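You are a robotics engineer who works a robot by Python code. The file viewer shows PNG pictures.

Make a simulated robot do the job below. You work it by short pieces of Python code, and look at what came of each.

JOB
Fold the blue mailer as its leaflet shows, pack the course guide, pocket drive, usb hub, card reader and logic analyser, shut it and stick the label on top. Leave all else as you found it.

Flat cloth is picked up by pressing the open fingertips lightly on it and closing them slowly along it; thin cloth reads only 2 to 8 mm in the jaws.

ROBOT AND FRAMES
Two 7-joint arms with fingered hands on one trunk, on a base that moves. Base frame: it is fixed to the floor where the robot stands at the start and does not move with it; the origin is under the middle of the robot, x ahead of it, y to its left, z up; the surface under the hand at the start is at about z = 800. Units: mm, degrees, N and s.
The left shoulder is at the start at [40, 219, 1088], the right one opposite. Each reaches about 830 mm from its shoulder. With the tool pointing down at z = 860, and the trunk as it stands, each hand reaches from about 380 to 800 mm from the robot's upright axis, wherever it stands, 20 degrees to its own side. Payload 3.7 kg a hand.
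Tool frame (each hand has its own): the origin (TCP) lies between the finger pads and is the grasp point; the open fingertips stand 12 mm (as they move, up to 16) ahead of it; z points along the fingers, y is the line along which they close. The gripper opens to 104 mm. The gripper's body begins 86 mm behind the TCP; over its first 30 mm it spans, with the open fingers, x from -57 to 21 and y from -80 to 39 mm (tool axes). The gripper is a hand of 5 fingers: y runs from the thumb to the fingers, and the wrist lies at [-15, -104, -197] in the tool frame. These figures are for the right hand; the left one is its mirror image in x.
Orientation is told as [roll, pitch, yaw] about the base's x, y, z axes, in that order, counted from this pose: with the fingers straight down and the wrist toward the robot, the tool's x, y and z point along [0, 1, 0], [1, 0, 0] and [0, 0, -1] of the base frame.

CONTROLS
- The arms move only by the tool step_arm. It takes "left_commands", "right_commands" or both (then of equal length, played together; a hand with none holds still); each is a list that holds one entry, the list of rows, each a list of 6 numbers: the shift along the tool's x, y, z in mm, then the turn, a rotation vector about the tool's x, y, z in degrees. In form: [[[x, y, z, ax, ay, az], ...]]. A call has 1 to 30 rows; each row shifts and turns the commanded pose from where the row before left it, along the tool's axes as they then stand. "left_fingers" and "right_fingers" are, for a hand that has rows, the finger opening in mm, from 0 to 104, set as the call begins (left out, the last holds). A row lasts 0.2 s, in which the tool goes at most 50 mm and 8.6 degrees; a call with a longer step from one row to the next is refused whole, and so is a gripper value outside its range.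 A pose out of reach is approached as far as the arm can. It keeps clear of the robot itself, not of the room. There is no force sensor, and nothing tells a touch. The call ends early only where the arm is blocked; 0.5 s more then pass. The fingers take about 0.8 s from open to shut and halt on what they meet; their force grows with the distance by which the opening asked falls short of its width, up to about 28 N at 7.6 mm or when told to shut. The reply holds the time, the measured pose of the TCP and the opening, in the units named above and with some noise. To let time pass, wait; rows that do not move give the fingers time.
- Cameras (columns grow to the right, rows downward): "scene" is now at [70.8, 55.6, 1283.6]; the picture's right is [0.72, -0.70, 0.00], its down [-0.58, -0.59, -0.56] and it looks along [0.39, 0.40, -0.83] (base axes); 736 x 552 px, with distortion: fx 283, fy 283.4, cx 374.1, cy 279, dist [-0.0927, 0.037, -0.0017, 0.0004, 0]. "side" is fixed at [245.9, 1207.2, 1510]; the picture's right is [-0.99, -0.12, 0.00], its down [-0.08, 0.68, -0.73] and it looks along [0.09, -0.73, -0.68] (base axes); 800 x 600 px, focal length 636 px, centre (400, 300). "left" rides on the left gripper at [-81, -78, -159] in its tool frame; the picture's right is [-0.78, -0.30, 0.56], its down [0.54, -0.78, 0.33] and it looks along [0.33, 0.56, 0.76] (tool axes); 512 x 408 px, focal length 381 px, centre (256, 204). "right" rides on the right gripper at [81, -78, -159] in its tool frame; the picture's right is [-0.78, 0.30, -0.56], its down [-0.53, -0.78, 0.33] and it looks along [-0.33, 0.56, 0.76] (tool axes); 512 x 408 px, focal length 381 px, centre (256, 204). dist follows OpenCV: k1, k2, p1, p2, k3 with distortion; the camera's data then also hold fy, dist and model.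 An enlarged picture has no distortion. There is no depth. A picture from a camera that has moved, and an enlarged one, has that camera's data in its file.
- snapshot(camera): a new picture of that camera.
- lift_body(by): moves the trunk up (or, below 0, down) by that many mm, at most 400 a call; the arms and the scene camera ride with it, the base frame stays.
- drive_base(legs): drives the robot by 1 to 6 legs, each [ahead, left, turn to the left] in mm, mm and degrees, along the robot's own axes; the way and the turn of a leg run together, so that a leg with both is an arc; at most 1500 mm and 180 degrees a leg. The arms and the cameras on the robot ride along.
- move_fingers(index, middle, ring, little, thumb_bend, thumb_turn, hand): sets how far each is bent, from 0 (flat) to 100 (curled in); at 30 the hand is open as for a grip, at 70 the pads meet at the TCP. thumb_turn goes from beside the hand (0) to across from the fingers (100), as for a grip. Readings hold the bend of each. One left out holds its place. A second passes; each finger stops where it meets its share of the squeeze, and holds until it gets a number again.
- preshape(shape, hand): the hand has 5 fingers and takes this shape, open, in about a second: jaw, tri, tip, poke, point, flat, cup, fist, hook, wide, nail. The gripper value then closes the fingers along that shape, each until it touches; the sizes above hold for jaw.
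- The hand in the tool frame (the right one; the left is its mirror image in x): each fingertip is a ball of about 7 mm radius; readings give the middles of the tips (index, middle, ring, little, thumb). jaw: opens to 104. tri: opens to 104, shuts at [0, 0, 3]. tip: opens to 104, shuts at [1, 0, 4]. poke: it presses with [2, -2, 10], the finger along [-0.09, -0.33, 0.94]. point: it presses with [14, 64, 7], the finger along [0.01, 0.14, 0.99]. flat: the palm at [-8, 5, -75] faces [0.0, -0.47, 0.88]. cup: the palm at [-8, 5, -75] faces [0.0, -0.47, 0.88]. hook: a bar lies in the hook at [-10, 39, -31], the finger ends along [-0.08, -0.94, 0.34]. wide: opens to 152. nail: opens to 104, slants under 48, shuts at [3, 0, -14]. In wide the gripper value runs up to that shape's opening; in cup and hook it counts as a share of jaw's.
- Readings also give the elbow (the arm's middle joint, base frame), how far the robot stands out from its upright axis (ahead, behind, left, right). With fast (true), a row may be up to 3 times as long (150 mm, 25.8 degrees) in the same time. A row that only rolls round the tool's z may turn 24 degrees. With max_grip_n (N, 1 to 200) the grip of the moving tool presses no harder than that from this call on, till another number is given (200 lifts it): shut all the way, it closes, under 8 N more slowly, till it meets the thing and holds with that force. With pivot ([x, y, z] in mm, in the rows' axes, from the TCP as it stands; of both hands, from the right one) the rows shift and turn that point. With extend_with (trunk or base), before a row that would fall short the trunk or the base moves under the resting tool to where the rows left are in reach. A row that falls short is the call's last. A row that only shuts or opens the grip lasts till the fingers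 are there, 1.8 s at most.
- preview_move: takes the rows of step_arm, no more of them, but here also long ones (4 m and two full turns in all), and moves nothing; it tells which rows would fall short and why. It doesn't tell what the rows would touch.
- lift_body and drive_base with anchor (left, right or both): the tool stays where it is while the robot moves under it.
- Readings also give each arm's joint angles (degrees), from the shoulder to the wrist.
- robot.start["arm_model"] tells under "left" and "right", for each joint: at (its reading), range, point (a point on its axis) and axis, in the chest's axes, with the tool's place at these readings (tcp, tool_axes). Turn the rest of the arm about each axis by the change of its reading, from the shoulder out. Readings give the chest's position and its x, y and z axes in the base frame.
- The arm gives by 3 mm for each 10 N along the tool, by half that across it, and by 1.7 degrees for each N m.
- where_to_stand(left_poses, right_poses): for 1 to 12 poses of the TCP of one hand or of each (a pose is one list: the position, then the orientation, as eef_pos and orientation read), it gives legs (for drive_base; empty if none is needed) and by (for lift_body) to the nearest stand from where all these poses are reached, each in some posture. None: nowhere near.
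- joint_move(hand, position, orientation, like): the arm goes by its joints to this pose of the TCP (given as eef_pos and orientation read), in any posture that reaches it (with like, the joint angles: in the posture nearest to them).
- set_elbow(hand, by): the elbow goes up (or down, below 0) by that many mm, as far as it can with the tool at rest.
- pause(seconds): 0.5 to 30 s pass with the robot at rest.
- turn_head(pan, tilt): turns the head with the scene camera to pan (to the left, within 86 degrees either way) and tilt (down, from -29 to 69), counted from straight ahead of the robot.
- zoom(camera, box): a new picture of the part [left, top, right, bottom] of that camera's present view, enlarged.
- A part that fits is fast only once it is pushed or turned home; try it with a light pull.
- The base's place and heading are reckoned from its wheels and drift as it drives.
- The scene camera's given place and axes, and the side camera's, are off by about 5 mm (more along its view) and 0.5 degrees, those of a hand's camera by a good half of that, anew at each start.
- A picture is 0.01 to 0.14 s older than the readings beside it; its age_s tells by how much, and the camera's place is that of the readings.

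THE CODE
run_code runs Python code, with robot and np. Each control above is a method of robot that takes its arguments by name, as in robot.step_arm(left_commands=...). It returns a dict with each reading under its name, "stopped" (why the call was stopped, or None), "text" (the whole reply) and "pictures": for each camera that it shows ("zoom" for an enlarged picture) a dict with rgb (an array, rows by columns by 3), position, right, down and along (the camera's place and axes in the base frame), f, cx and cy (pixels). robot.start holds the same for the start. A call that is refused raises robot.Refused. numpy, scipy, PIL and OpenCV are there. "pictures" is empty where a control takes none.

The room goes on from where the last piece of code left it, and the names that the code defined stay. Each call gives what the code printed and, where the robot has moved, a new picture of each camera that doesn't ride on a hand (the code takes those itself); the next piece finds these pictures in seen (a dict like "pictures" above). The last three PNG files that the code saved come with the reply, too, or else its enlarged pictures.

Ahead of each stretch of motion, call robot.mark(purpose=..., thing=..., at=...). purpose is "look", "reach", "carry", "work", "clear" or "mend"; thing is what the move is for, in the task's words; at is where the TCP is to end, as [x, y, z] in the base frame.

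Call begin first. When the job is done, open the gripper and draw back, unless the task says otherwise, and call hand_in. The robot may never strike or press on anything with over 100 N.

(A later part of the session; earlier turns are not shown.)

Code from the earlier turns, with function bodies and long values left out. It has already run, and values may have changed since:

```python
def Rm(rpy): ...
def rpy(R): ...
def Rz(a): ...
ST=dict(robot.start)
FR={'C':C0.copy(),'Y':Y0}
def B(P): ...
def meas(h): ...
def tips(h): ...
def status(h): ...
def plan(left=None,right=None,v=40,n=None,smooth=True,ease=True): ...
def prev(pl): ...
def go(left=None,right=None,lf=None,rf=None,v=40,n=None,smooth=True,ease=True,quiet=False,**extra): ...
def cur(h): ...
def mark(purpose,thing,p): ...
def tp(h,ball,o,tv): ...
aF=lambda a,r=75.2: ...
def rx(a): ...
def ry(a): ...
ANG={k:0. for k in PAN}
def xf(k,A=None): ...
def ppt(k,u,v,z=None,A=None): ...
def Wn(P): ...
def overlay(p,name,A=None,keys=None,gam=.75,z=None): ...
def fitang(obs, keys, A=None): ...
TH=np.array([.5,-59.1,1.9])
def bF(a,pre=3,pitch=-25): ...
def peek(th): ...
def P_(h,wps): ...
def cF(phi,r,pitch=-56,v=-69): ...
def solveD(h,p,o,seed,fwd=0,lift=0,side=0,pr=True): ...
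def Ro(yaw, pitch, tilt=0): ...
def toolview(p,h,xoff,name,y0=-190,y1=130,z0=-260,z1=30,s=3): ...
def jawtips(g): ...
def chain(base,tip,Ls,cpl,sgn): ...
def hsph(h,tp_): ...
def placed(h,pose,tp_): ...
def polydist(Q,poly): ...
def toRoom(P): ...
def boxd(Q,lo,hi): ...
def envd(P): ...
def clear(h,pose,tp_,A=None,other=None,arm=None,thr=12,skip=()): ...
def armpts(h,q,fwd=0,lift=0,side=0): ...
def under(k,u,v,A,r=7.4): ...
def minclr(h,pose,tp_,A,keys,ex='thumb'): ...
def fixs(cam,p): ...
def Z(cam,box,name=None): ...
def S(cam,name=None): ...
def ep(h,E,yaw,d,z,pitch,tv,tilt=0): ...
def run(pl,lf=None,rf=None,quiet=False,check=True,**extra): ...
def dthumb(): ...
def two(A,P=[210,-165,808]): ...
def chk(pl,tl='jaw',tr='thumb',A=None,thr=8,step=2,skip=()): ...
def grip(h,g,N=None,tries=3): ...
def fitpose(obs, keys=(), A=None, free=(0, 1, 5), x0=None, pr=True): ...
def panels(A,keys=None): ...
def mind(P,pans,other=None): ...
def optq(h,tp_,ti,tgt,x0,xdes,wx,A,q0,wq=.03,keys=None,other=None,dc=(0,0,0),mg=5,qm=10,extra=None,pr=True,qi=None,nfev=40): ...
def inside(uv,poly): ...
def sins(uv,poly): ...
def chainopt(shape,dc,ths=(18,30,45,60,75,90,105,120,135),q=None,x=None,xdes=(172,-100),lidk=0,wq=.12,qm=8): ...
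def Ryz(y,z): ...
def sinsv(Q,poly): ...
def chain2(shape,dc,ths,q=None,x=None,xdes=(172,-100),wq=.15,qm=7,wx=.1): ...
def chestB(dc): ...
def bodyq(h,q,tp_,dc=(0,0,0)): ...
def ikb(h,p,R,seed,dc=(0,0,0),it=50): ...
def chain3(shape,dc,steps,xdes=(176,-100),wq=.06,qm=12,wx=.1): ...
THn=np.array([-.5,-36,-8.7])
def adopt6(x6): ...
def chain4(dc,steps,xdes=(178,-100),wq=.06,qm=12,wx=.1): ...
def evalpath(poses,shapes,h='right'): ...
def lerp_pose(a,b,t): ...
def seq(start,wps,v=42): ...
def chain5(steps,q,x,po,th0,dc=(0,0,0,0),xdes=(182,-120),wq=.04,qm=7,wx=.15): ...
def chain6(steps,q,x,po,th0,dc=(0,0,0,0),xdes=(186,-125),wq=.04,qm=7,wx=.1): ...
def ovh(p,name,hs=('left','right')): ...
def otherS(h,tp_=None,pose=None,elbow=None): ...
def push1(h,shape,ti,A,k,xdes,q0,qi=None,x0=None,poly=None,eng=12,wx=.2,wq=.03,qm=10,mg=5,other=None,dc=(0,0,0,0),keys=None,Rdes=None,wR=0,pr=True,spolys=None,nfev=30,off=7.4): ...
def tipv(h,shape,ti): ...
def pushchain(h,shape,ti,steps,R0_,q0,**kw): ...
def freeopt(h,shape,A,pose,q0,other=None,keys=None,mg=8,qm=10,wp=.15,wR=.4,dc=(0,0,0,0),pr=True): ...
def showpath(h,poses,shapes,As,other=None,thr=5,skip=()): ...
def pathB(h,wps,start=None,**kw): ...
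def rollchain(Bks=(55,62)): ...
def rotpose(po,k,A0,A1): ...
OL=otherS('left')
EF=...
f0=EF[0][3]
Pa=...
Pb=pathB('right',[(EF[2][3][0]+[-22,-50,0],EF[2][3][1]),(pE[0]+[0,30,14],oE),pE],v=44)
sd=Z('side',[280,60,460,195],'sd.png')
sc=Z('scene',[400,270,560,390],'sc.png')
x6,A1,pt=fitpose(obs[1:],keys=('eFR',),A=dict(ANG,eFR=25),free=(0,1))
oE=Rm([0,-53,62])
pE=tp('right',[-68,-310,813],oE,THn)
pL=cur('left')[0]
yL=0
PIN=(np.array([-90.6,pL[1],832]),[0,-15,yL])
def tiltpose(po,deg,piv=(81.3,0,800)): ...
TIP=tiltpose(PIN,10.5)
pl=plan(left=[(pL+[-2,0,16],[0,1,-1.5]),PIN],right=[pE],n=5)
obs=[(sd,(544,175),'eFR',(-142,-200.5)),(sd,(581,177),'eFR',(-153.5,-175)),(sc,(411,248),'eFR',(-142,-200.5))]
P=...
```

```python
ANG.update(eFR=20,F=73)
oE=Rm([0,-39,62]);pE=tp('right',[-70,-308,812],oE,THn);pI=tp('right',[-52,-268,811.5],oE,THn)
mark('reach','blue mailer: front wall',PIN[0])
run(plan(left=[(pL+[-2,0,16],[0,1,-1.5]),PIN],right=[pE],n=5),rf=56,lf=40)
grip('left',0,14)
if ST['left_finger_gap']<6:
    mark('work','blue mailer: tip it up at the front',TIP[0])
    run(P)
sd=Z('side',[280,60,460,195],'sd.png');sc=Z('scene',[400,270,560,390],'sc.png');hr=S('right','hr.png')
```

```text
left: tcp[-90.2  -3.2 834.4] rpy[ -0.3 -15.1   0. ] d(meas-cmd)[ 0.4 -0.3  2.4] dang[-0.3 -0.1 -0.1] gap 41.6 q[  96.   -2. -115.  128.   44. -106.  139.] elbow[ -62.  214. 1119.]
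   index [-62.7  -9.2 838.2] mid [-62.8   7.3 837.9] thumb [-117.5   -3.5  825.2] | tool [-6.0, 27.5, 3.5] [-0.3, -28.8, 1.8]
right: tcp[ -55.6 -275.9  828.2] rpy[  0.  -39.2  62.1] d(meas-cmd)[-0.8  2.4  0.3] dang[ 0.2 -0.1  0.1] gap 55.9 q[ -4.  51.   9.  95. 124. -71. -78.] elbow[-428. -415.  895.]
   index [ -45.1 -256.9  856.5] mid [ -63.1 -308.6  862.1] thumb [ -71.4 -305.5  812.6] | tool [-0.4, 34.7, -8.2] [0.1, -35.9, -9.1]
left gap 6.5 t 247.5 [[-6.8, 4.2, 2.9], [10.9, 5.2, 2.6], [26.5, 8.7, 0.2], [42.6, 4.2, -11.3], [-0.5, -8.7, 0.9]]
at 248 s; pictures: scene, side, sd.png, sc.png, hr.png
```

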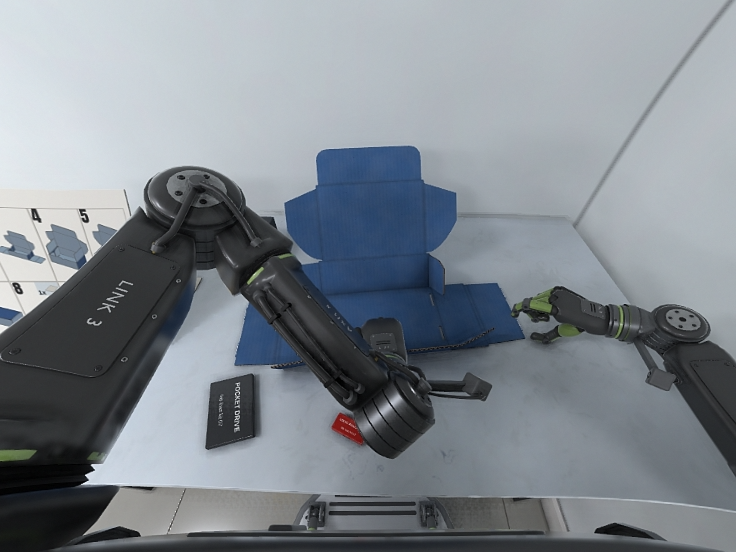

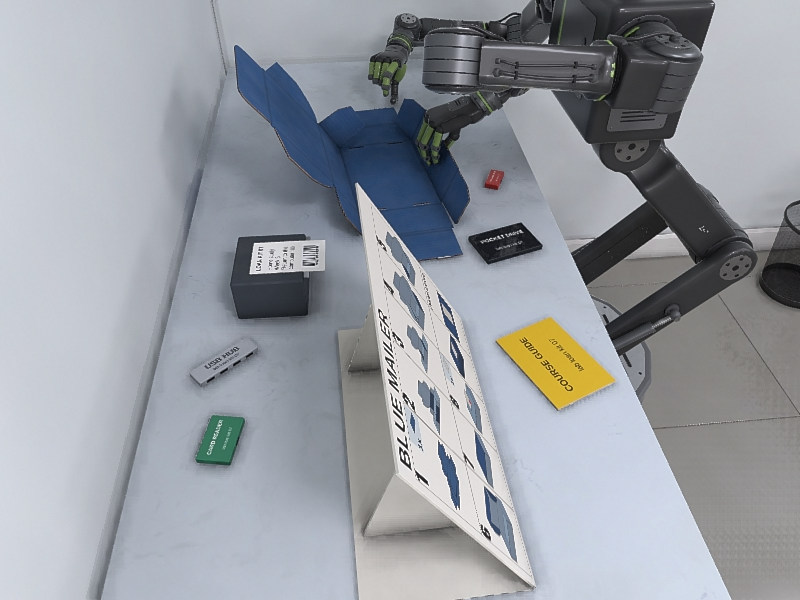

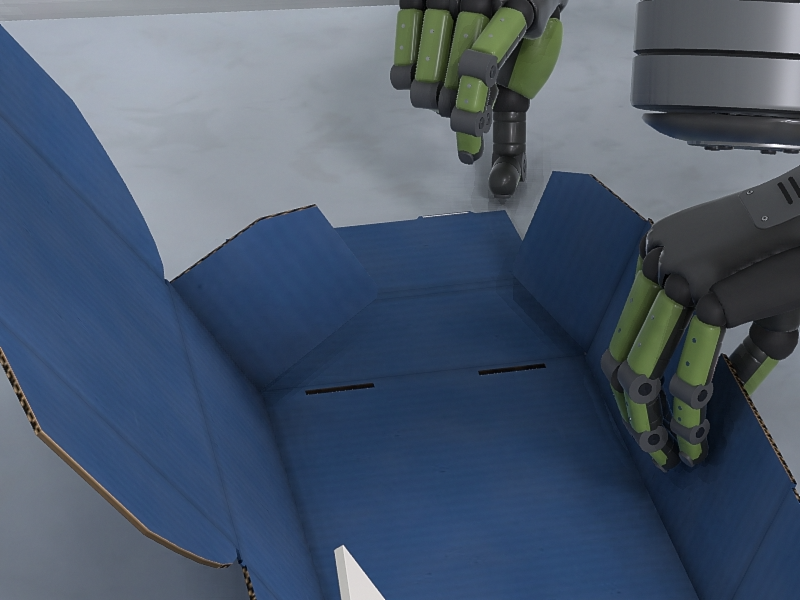

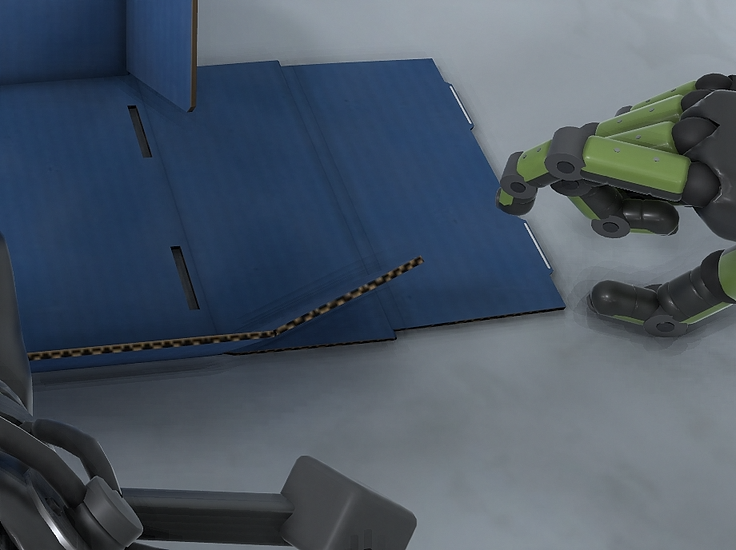

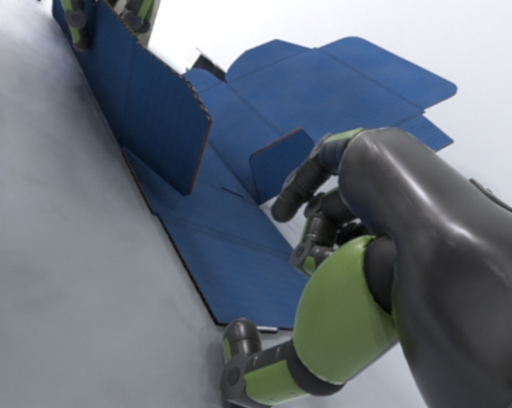

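```python
mark('work','blue mailer: tip it up at the front',TIP[0])
run(P)
sd=Z('side',[280,60,460,195],'sd.png');sc=Z('scene',[400,270,560,390],'sc.png');hr=S('right','hr.png')
```

```text
Traceback (most recent call last):
  File "code118", line 3, in <module>
    run(P)
    ~~~^^^
  File "code56", line 3, in run
    n=len(next(iter(pl.values())))
                    ^^^^^^^^^
AttributeError: 'numpy.ndarray' object has no attribute 'values'
at 248 s; pictures: none, as the robot has not moved
```

```python
run(P_('left',[lerp_pose((PIN[0],Rm(PIN[1])),TIP,t) for t in (.25,.6,.9,1)]))
sd=Z('side',[280,60,460,195],'sd.png');sc=Z('scene',[400,270,560,390],'sc.png');hr=S('right','hr.png')
```

```text
left: tcp[-82.3  -2.5 863.2] rpy[ 0.  -4.5 -0.1] d(meas-cmd)[-0.4  0.4  0.4] dang[ 0.  -0.  -0.1] gap 2.3 q[  99.    6. -105.  126.   55.  -98.  127.] elbow[ -62.  257. 1137.]
   index [-78.3  -7.8 859.3] mid [-77.4   7.6 860.2] thumb [-92.1  -2.6 860.1] | tool [-5.3, 3.7, 4.2] [-0.2, -10.0, 2.3]
at 249 s; pictures: scene, side, sd.png, sc.png, hr.png
```

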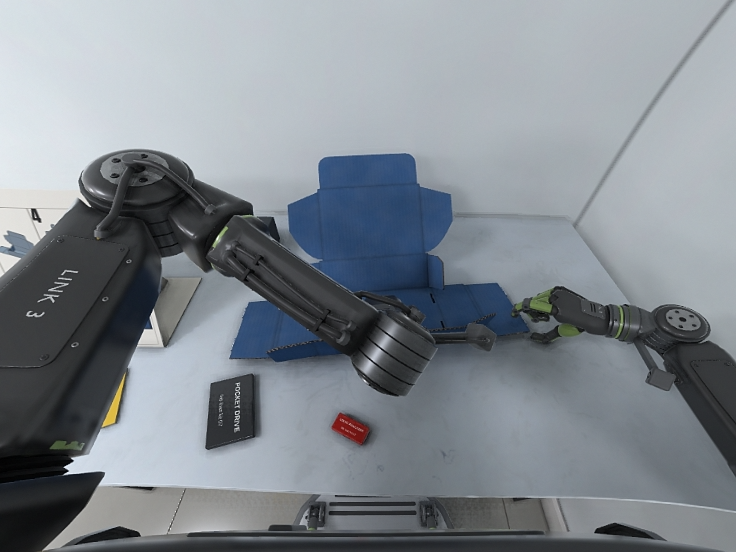

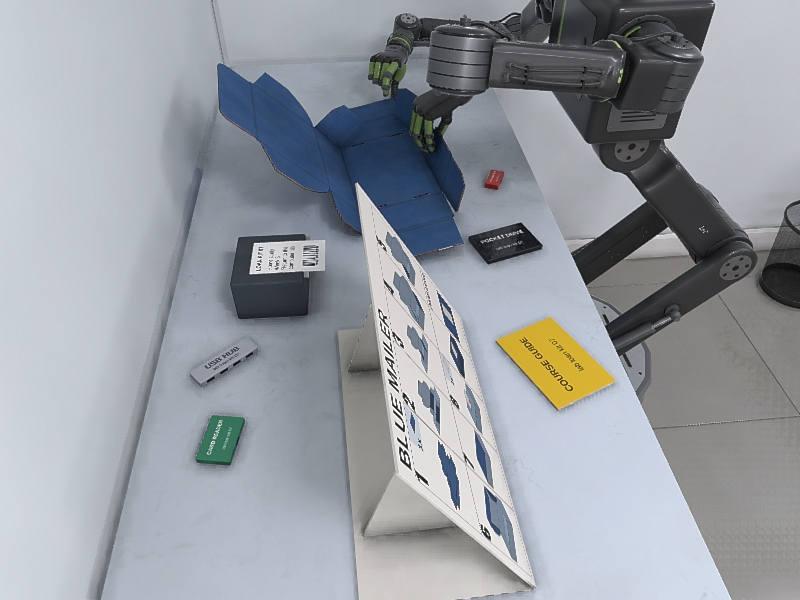

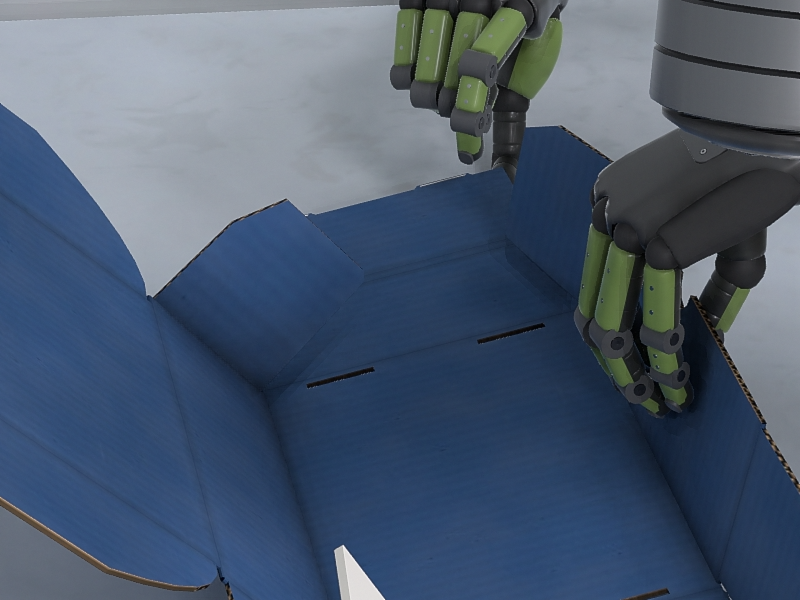

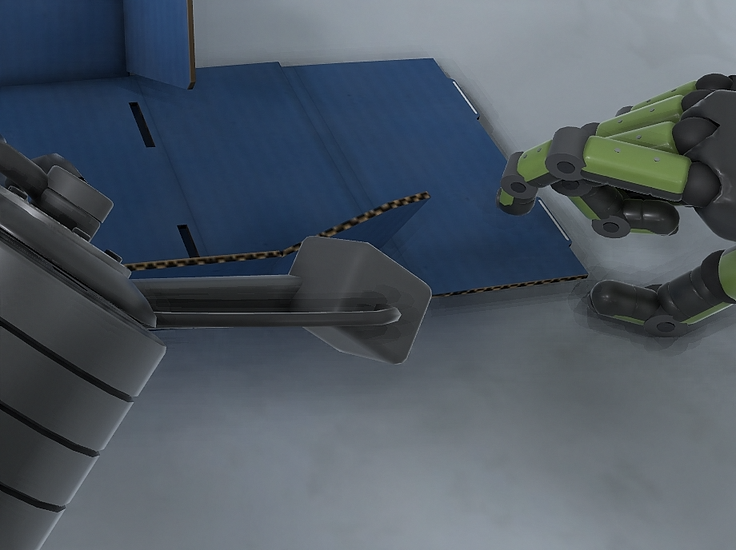

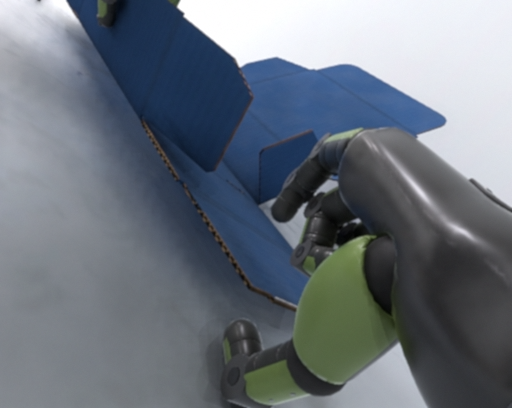

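```python
pI=tp('right',[-50,-270,811],oE,THn)
mark('reach','blue mailer: under the right side panel',pI[0])
go(right=[pI],n=3)
HL=([-72,PIN[0][1],809.5],[0,4,-1])
mark('work','blue mailer: hold the floor down',HL[0])
go(left=[([-77,PIN[0][1],846],[0,-1,0]),HL],lf=72,n=5,max_grip_n=200)
status('right')
sd=Z('side',[280,60,460,195],'sd.png');sc=Z('scene',[400,270,560,390],'sc.png');hr=S('right','hr.png')
```

```text
right: tcp[ -34.2 -239.6  826.4] rpy[ -0.  -39.1  62.2] d(meas-cmd)[ 0.6  0.6 -0.5] dang[ 0.1 -0.   0.2] gap 55.9 q[  1.  49.   3.  98. 120. -66. -74.] elbow[-410. -405.  889.]
   index [ -23.7 -220.6  854.6] mid [ -41.6 -272.3  860.4] thumb [ -49.9 -269.3  810.8] | tool [-0.4, 34.7, -8.2] [0.1, -35.9, -9.1]
left: tcp[-73.2  -2.4 817. ] rpy[-0.6  2.9 -0.7] d(meas-cmd)[-1.2  0.5  7.5] dang[-0.6 -1.1  0.3] gap 68.9 q[  93.    9. -108.  121.   53.  -90.  121.] elbow[ -60.  276. 1104.]
   index [-33.9  -8.  811.2] mid [-32.2   7.6 811.9] thumb [-117.3   -2.3  816.3] | tool [-5.1, 39.6, 3.9] [-0.4, -44.0, 2.9]
right: tcp[ -37.1 -239.4  826.7] rpy[ -0.1 -39.3  62.2] d(meas-cmd)[-2.4  0.9 -0.2] dang[ 0.2 -0.2  0.1] gap 55.9 q[  1.  49.   3.  98. 120. -67. -75.] elbow[-412. -407.  884.]
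   index [ -26.7 -220.4  855. ] mid [ -44.7 -272.1  860.6] thumb [ -52.9 -269.   811. ] | tool [-0.4, 34.7, -8.2] [0.1, -35.9, -9.1]
at 251 s; pictures: scene, side, sd.png, sc.png, hr.png
```

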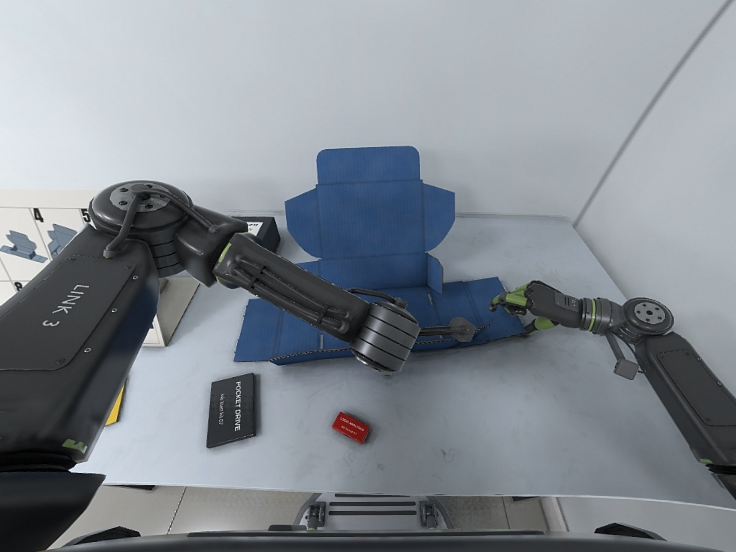

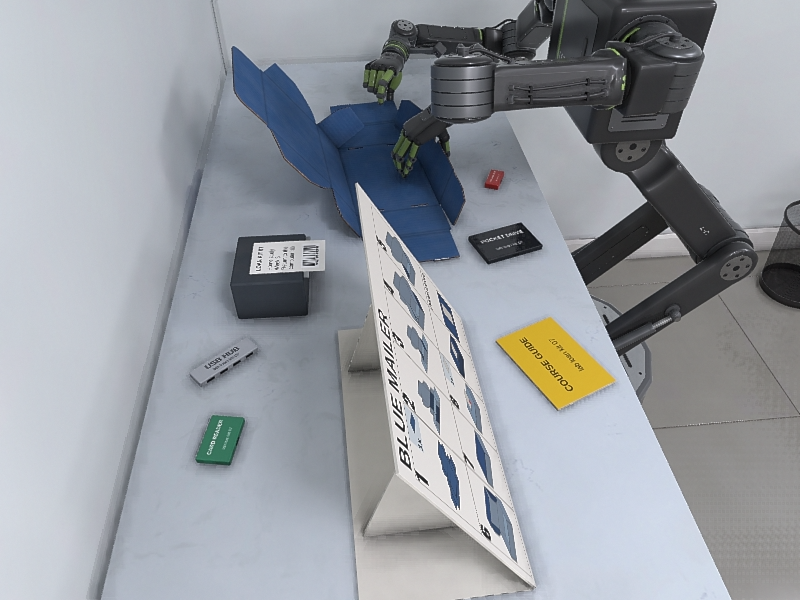

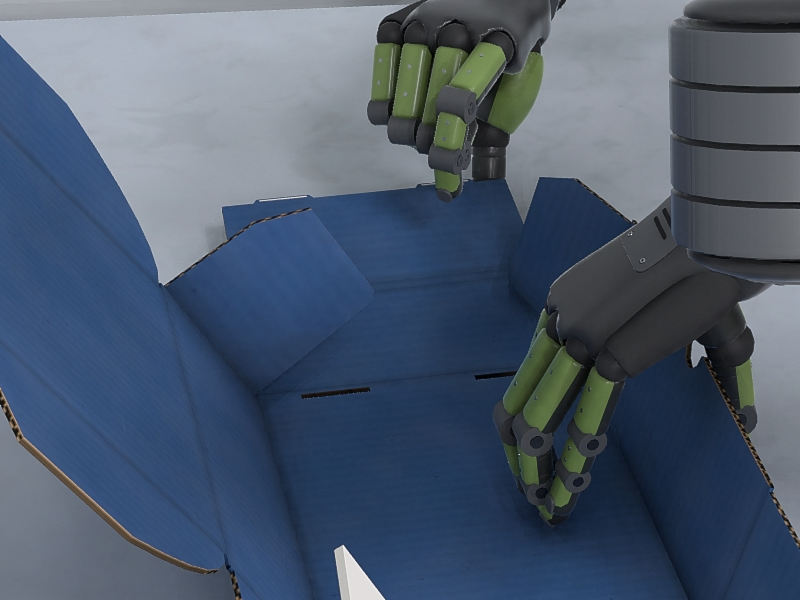

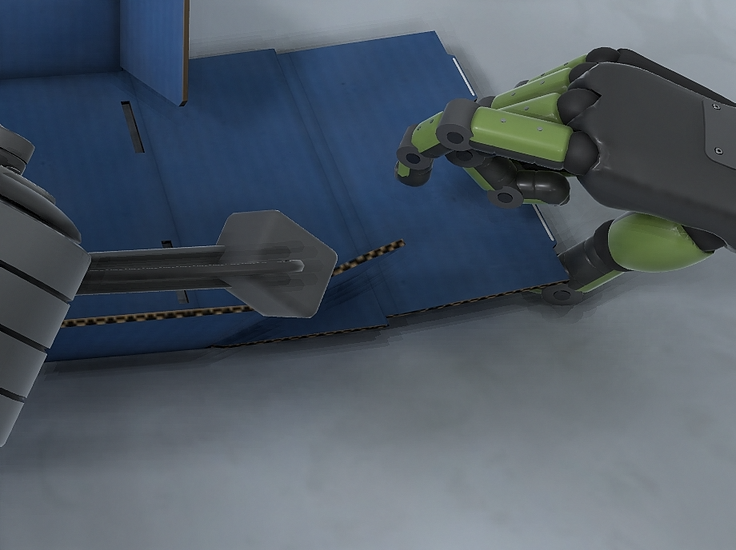

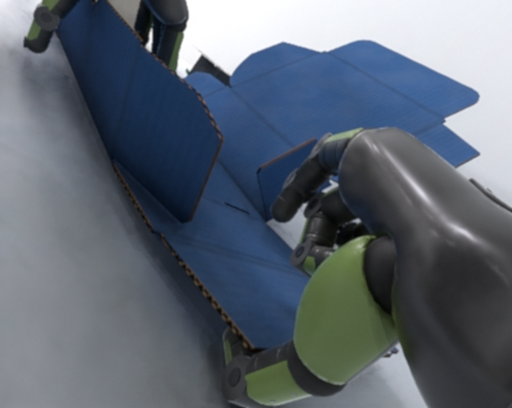

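```python
obs=[(sd,(301,397),'floor',(60,-120)),(sd,(370,390),'floor',(26,-120)),(sd,(474,378),'floor',(-26,-120)),(sd,(222,207),'iR',(75.7,-287.3)),(sd,(505,179),'iR',(-75.7,-287.3)),(sd,(539,177),'eFR',(-142,-200.5)),(sd,(311,208),'eBR',(142,-200.5)),(sd,(20,438),'wL',(287,184)),
(sc,(125,101),'floor',(60,-120)),(sc,(139,153),'floor',(26,-120)),(sc,(166,240),'floor',(-26,-120)),(sc,(183,303),'floor',(-60,-120)),(sc,(435,31),'iR',(75.7,-287.3)),(sc,(570,281),'iR',(-75.7,-287.3)),(sc,(274,48),'oR',(82.8,-205)),(sc,(388,324),'oR',(-82.8,-205)),(sc,(404,242),'eFR',(-142,-200.5))]
x6,A1,pt=fitpose(obs,keys=('oR','iR','eFR','Bk','eBR'),A=dict(ANG,oR=6,iR=3),free=(0,1,5))
adopt6(x6);ANG.update({k:A1[k] for k in('eFR','Bk')});status('right')
OL=otherS('left');qR=np.array(ST['right_joint angles'])
KS=['floor','F','Bk','wR','eBR','oR','sR','iR','eFR']
PF=pushchain('right','nail56',4,[(dict(ANG,oR=f,sR=t/2,iR=t/2),'iR',(-42,-266)) for f,t in ((7,18),(8,38),(9,58),(9,78),(9,100))],cur('right')[1],qR,other=OL,keys=KS,wq=.06,eng=15,mg=5,wx=.25)
for s in PF: print(np.round(s[3][0]),np.round(rpy(s[3][1])),np.round(s[3][0]+s[3][1]@THn))
print(ppt('eFR',-86,-200.5),ppt('eFR',-142,-200.5))
```

```text
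pose [4.9 3.  0.  0.  0.  0.1] {'oR': 6.5, 'iR': 2.0, 'eFR': 17.4, 'Bk': 57.4, 'eBR': 83.8} res [-0.8 -0.2 -0.9 -0.4 -0.7  0.1 -0.7 -0.6 -0.3 -0.2  0.1  0.1 -1.6  0.9  1.2  0.4  0.1  0.5  0.5  0.5 -0.6  0.7 -0.2  0.8  0.9  0.6 -0.2  0.7  0.5 -0.2 -0.3
  0.4 -0.8  0.4]
FR {'C': array([411.1,  92.8,   0. ]), 'Y': np.float64(18.913281832324543)}
right: tcp[ -42.5 -242.2  826.7] rpy[ -0.1 -39.3  62.1] d(meas-cmd)[-2.4  0.9 -0.2] dang[ 0.2 -0.2  0.1] gap 55.9 q[  1.  49.   3.  98. 120. -67. -75.] elbow[-418. -409.  884.]
   index [ -32.  -223.3  855. ] mid [ -50.1 -275.   860.6] thumb [ -58.3 -271.8  811. ] | tool [-0.4, 34.7, -8.2] [0.1, -35.9, -9.1]
cost 0 x [ -42. -266.] err 0.1 q [  4.  41.   7.  94. 121. -70. -69.] z [ 3.  7. -7.] y [4. 5. 7.] elb [-401. -384.  856.] {}
cost 0 x [ -42. -266.] err 0.0 q [  5.  41.   8.  96. 122. -70. -68.] z [ 3.  7. -6.] y [4. 5. 8.] elb [-396. -383.  856.] {}
cost 0 x [ -42. -266.] err 0.0 q [  6.  40.   7.  98. 123. -70. -68.] z [ 3.  7. -6.] y [3. 5. 8.] elb [-392. -381.  855.] {}
cost 0 x [ -42. -266.] err 0.0 q [  6.  40.   5. 101. 124. -68. -69.] z [ 3.  7. -6.] y [3. 5. 8.] elb [-389. -382.  856.] {}
cost 0 x [ -42. -266.] err 0.0 q [  7.  41.   1. 103. 124. -65. -69.] z [ 3.  7. -6.] y [3. 5. 8.] elb [-387. -384.  858.] {}
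[ -25. -239.  849.] [ 10. -47.  52.] [ -42. -264.  828.]
[ -27. -229.  870.] [  8. -50.  56.] [ -42. -254.  848.]
[ -29. -213.  888.] [  6. -52.  60.] [ -42. -239.  864.]
[ -30. -194.  896.] [  3. -53.  63.] [ -42. -220.  873.]
[ -31. -172.  897.] [  2. -53.  65.] [ -42. -198.  874.]
[ -59.2 -196.5  813.2] [ -75.6 -196.5  866.7]
at 251 s; pictures: none, as the robot has not moved
```

```python
PF=pushchain('right','nail56',4,[(dict(ANG,oR=f,sR=t/2,iR=t/2),'iR',(uu,-266)) for f,t,uu in ((7,18,-52),(8,38,-46),(9,58,-42),(9,78,-40),(9,98,-40))],cur('right')[1],qR,other=OL,keys=KS,wq=.03,eng=15,mg=5,wx=.25,Rdes=Rm([0,-42,62]),wR=.25)
PP=pathB('right',[s[3] for s in PF],v=22);print(len(PP))
mark('work','blue mailer: pre-crease the right inner wall',PP[-1][0])
run(P_('right',PP))
status('left')
sd=Z('side',[280,60,460,195],'sd.png');sc=Z('scene',[400,270,560,390],'sc.png');hr=S('right','hr.png')
```

```text
cost 0 x [ -52. -267.] err 0.1 q [  3.  43.   8.  98. 117. -71. -71.] z [ 3.  6. -7.] y [3. 7. 7.] elb [-407. -393.  864.] {}
cost 0 x [ -46. -266.] err 0.0 q [  5.  44.   6. 101. 116. -69. -66.] z [ 3.  6. -7.] y [3. 7. 7.] elb [-399. -397.  869.] {}
cost 0 x [ -42. -266.] err 0.0 q [  6.  44.   5. 104. 114. -67. -62.] z [ 3.  6. -7.] y [3. 7. 7.] elb [-392. -398.  871.] {}
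cost 0 x [ -40. -266.] err 0.0 q [  8.  44.   3. 107. 112. -64. -59.] z [ 3.  6. -7.] y [3. 7. 7.] elb [-387. -396.  870.] {}
cost 0 x [ -40. -266.] err 0.0 q [  8.  43.   1. 110. 110. -62. -56.] z [ 3.  6. -7.] y [3. 7. 7.] elb [-384. -393.  867.] {}
7
right: tcp[ -27.1 -176.9  898.3] rpy[ -1.5 -41.5  62.8] d(meas-cmd)[-1.9 -5.8  6.6] dang[-1.  -0.7 -0.3] gap 55.6 q[  8.  50.  -3. 110. 115. -57. -59.] elbow[-389. -413.  898.]
   index [ -17.5 -158.7  927.4] mid [ -36.  -210.5  931.1] thumb [ -40.3 -207.8  880.6] | tool [-0.4, 34.7, -8.2] [-2.6, -36.8, -8.9]
left: tcp[-77.6  -5.2 817.6] rpy[-0.1  2.3 -0.9] d(meas-cmd)[-0.7  0.5  8.1] dang[-0.1 -1.7  0.2] gap 75.0 q[  93.    9. -108.  121.   53.  -90.  121.] elbow[ -63.  272. 1105.]
   index [-35.2 -11.9 810.9] mid [-34.    4.4 811.4] thumb [-122.4   -4.5  816.2] | tool [-6.0, 42.7, 5.0] [0.0, -44.7, 3.2]
at 253 s; pictures: scene, side, sd.png, sc.png, hr.png
```

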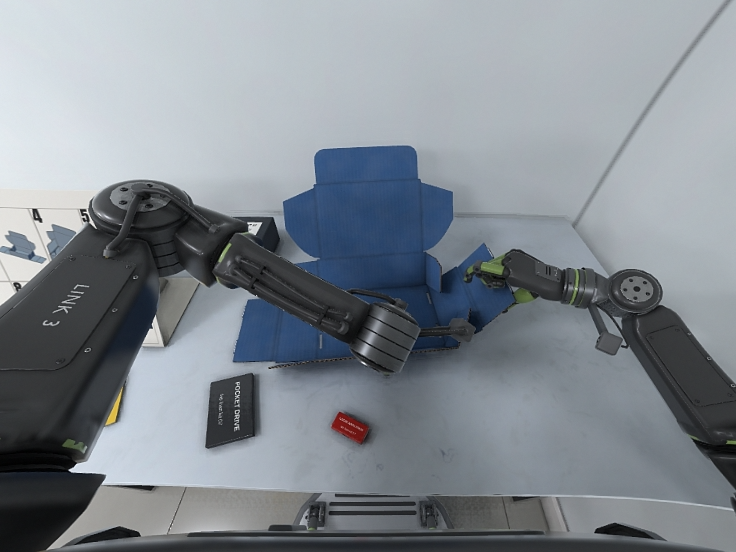

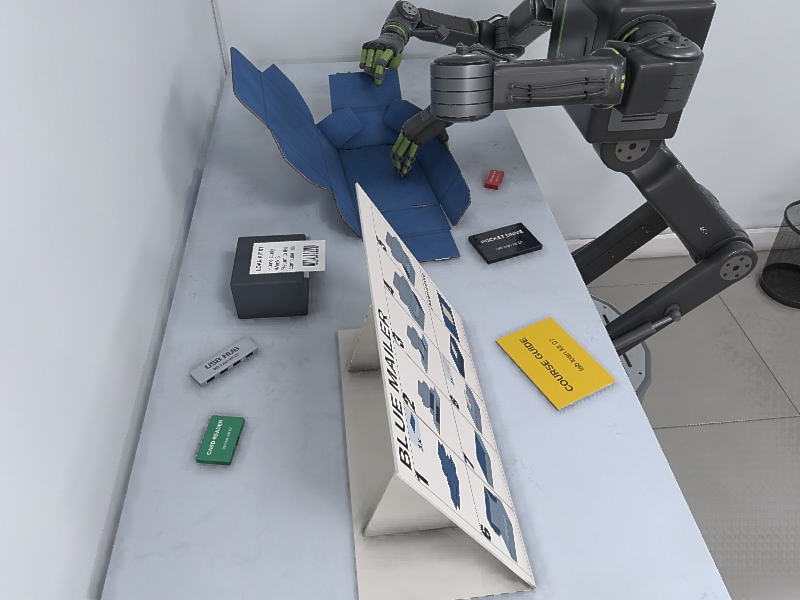

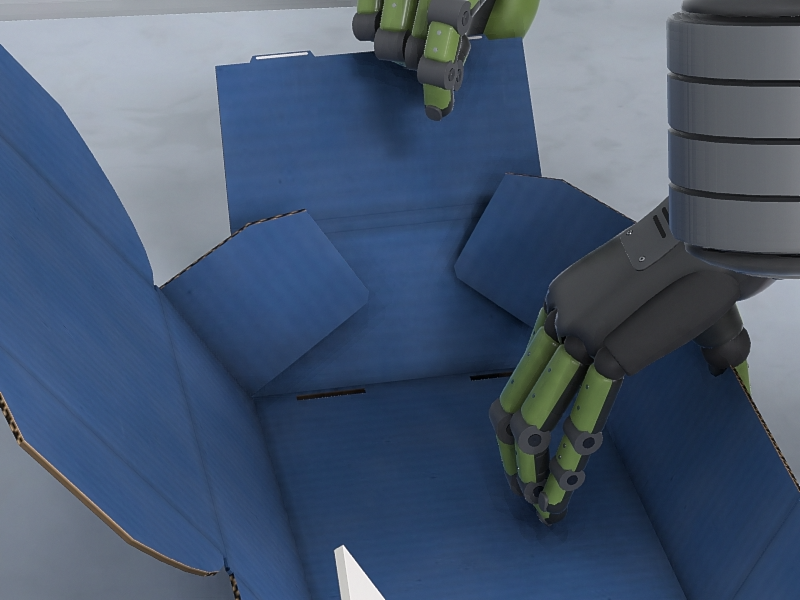

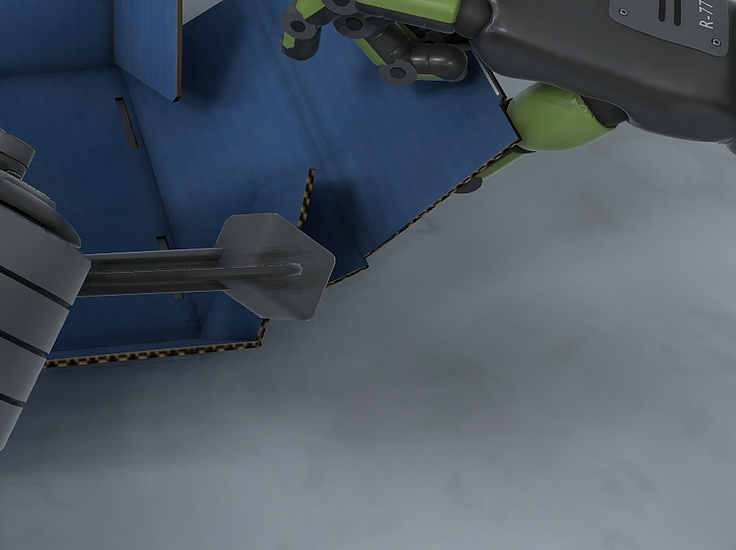

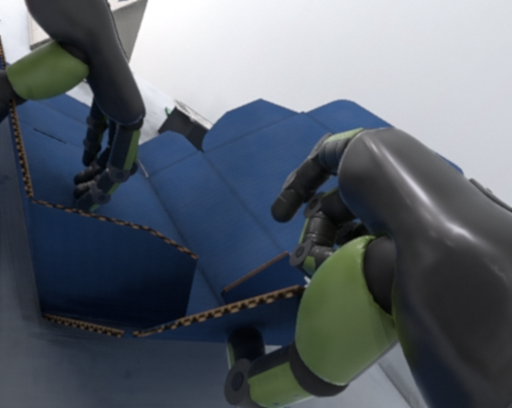

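```python
sd=Z('side',[280,60,460,195],'sd.png');sc=Z('scene',[400,240,560,360],'sc.png');hr=S('right','hr.png')
obs=[(sd,(296,398),'floor',(60,-120)),(sd,(365,391),'floor',(26,-120)),(sd,(470,378),'floor',(-26,-120)),(sd,(216,67),'iR',(75.7,-287.3)),(sd,(522,38),'iR',(-75.7,-287.3)),(sd,(506,172),'eFR',(-142,-200.5)),(sd,(454,266),'eFR',(-86,-200.5)),(sd,(306,209),'eBR',(142,-200.5)),(sd,(20,442),'wL',(287,184)),(sd,(368,294),'eBR',(86,-200.5)),
(sc,(120,235),'floor',(60,-120)),(sc,(134,287),'floor',(26,-120)),(sc,(520,275),'iR',(-75.7,-287.3)),(sc,(368,404),'oR',(-82.8,-205)),(sc,(311,307),'eFR',(-142,-200.5)),(sc,(262,482),'F',(-160,-123.5))]
x6,A1,pt=fitpose(obs,keys=('oR','iR','eFR','Bk','eBR','F'),A=dict(ANG,oR=40,iR=10,eFR=70),free=(0,1,5))
overlay(hr,'o1.png',A1);
```

```text
pose [1.1 0.1 0.  0.  0.  0.5] {'oR': 42.8, 'iR': 18.4, 'eFR': 59.7, 'Bk': 57.2, 'eBR': 82.8, 'F': 59.0} res [-0.3 -0.2 -0.4 -0.5 -0.7  0.3 -0.5 -0.8 -0.1 -0.3  0.8 -0.  -1.6  2.  -2.1  0.3  1.1  0.3  0.8  0.5  0.7  0.1  1.2  0.1 -0.4  1.5 -0.5  0.7  0.4  0.6 -0.8
  0.8]
at 253 s; pictures: sc.png, hr.png, o1.png
```

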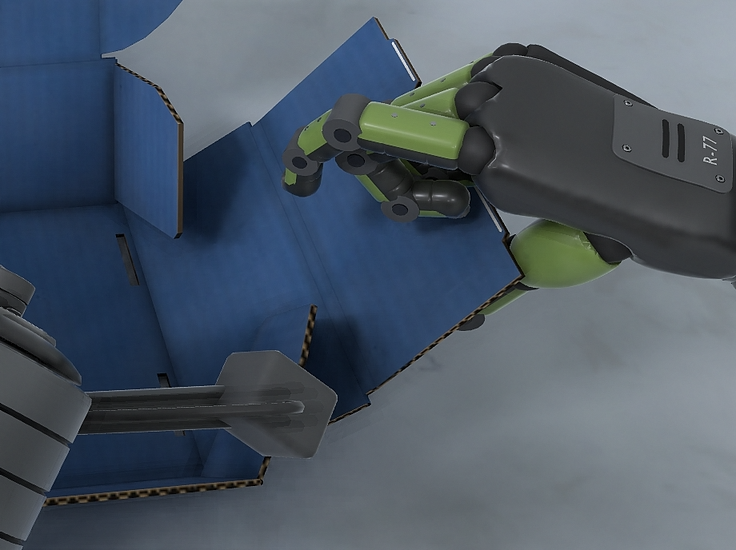

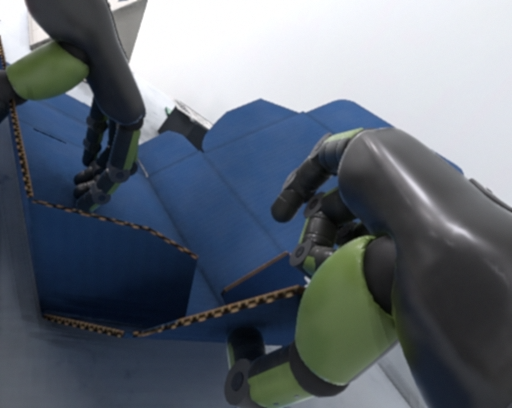

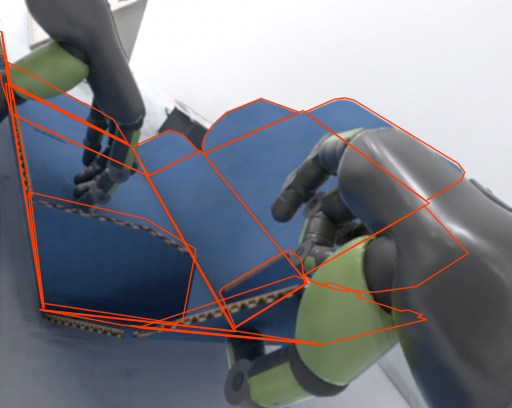

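```python
adopt6(x6);ANG.update(F=59,eFR=60,eBR=83,Bk=57)
def SA(f,t,s='R',**k): return dict(ANG,**{'o'+s:f,'s'+s:t/2,'i'+s:t/2},**k)
An=SA(42.3,18.8)
m=meas('right');mR=(B(m[0]),Rz(-FR['Y'])@m[1]);print(clear('right',mR,'nail56',An,thr=25))
Rk,tk=xf('iR',An);print('thumb ball in panel',(tips('right')[4]-tk)@Rk,'index',(tips('right')[0]-tk)@Rk)
OL=otherS('left')
def lead(po,A,deg,s='R'):
    c=ppt('i'+s,0,-288 if s=='R' else 288,801.5,A);T=rx(-deg if s=='R' else deg);return T@(po[0]-c)+c,T@po[1]
SEQ=[(37,32),(31,48),(25,66),(19,85),(15,103)];PC=[];q=np.array(ST['right_joint angles'])
for f,t in SEQ:
    A=SA(f,t);po=lead(rotpose(mR,'iR',An,A),A,4);PC.append(po);q,e,mg,P=ikb('right',po[0],po[1],q)
    print(np.round(po[0]),np.round(rpy(po[1])),'m %.0f'%mg,np.round(q),np.round(P[3]));showpath('right',[po],'nail56',A,OL,thr=6)
prev(P_('right',pathB('right',PC,v=30)))
```

```text
FR {'C': array([412.1,  93.3,   0. ]), 'Y': np.float64(19.392752831736043)}
{'iR:thumb': -4, 'iR:thumbtip': -4, 'iR:little': -3, 'iR:ringtip': -2, 'iR:ring': 0, 'iR:littletip': 5, 'iR:middletip': 8, 'iR:middle': 12, 'sR:thumbtip': 20, 'sR:thumb': 23, 'iR:palm': 23}
thumb ball in panel [ -43.1 -239.2  795.2] index [ -19.9 -256.6  860.6]
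[ -30. -179.  888.] [ -8. -31.  66.] m 29 [ 12.  51.  -5. 115. 101. -60. -51.] [-382. -419.  897.]
0 [ -30. -179.  888.] {'iR:thumb': -4, 'iR:little': -3, 'iR:ringtip': -2, 'iR:thumbtip': -1, 'iR:ring': 0, 'iR:littletip': 5}
[ -30. -177.  878.] [-12. -22.  68.] m 25 [ 17.  55. -12. 119.  93. -60. -45.] [-371. -433.  920.]
0 [ -30. -177.  878.] {'iR:thumb': -4, 'iR:little': -3, 'iR:ringtip': -2, 'iR:thumbtip': -1, 'iR:ring': 0, 'iR:littletip': 5}
[ -30. -175.  866.] [-17. -10.  69.] m 22 [ 28.  59. -26. 122.  81. -60. -37.] [-350. -446.  949.]
0 [ -30. -175.  866.] {'iR:thumb': -4, 'iR:little': -3, 'iR:ringtip': -2, 'iR:thumbtip': -1, 'iR:ring': 0, 'iR:littletip': 5}
[ -30. -172.  852.] [-21.   2.  70.] m 18 [ 42.  59. -43. 126.  69. -66. -28.] [-318. -446.  970.]
0 [ -30. -172.  852.] {'iR:thumb': -4, 'iR:little': -3, 'iR:ringtip': -2, 'iR:thumbtip': -1, 'iR:ring': 0, 'iR:littletip': 5}
[ -30. -170.  839.] [-26.  15.  69.] m 17 [ 57.  55. -62. 127.  57. -74. -19.] [-276. -436.  993.]
0 [ -30. -170.  839.] {'iR:thumb': -4, 'iR:little': -3, 'iR:ringtip': -2, 'iR:thumbtip': -1, 'iR:ring': 0, 'eFR:middle': 5, 'eFR:middletip': 5, 'iR:littletip': 5}
every row is in reach
right fingertips at the last pose, as now bent (base frame): [[437.0, -41.0, 836.0], [427.0, -69.0, 884.0], [437.0, -68.0, 899.0], [445.0, -66.0, 911.0], [436.0, -110.0, 856.0]]
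at 253 s; pictures: scene, side
```

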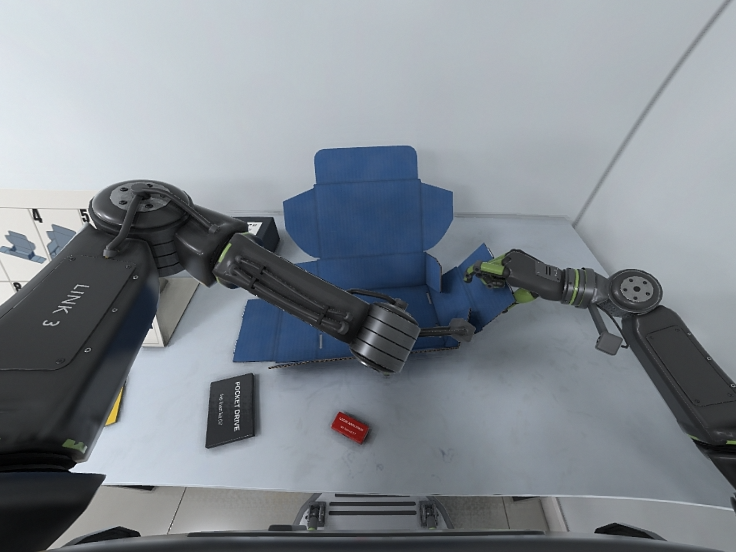

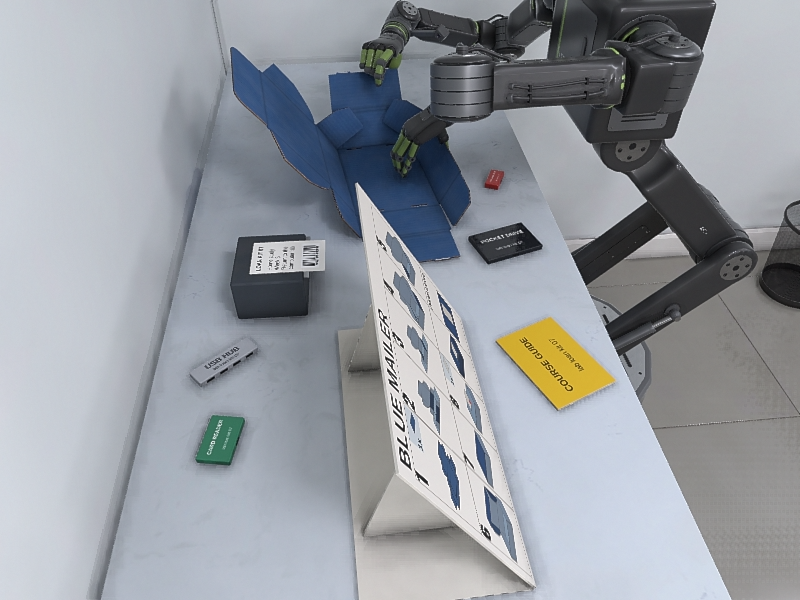

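```python
mark('work','blue mailer: pre-crease the right inner wall',PC[-1][0])
run(P_('right',pathB('right',PC,v=32)))
status('left')
sd=Z('side',[280,60,460,195],'sd.png');sc=Z('scene',[400,240,560,360],'sc.png');hr=S('right','hr.png')
```

```text
right: tcp[ -30.6 -169.8  840.1] rpy[-26.3  14.4  68.8] d(meas-cmd)[-0.9  0.1  1.1] dang[ 0.5 -0.1 -0.1] gap 56.0 q[ 40.  48. -41. 128.  54. -84. -28.] elbow[-288. -406.  932.]
   index [ -20.8 -135.5  838.8] mid [ -39.8 -157.8  885.4] thumb [ -45.9 -197.9  857. ] | tool [-0.4, 34.7, -8.2] [-0.1, -35.0, -9.4]
left: tcp[-78.6  -4.8 817.1] rpy[-0.6  2.5 -1.4] d(meas-cmd)[-0.6  0.3  7.6] dang[-0.6 -1.5  0.2] gap 70.2 q[  94.    9. -109.  121.   53.  -89.  121.] elbow[ -61.  272. 1107.]
   index [-36.6 -10.2 811.5] mid [-39.7   4.4 812.9] thumb [-121.6   -2.9  816. ] | tool [-4.3, 42.4, 3.8] [0.9, -42.9, 3.0]
at 256 s; pictures: scene, side, sd.png, sc.png, hr.png
```

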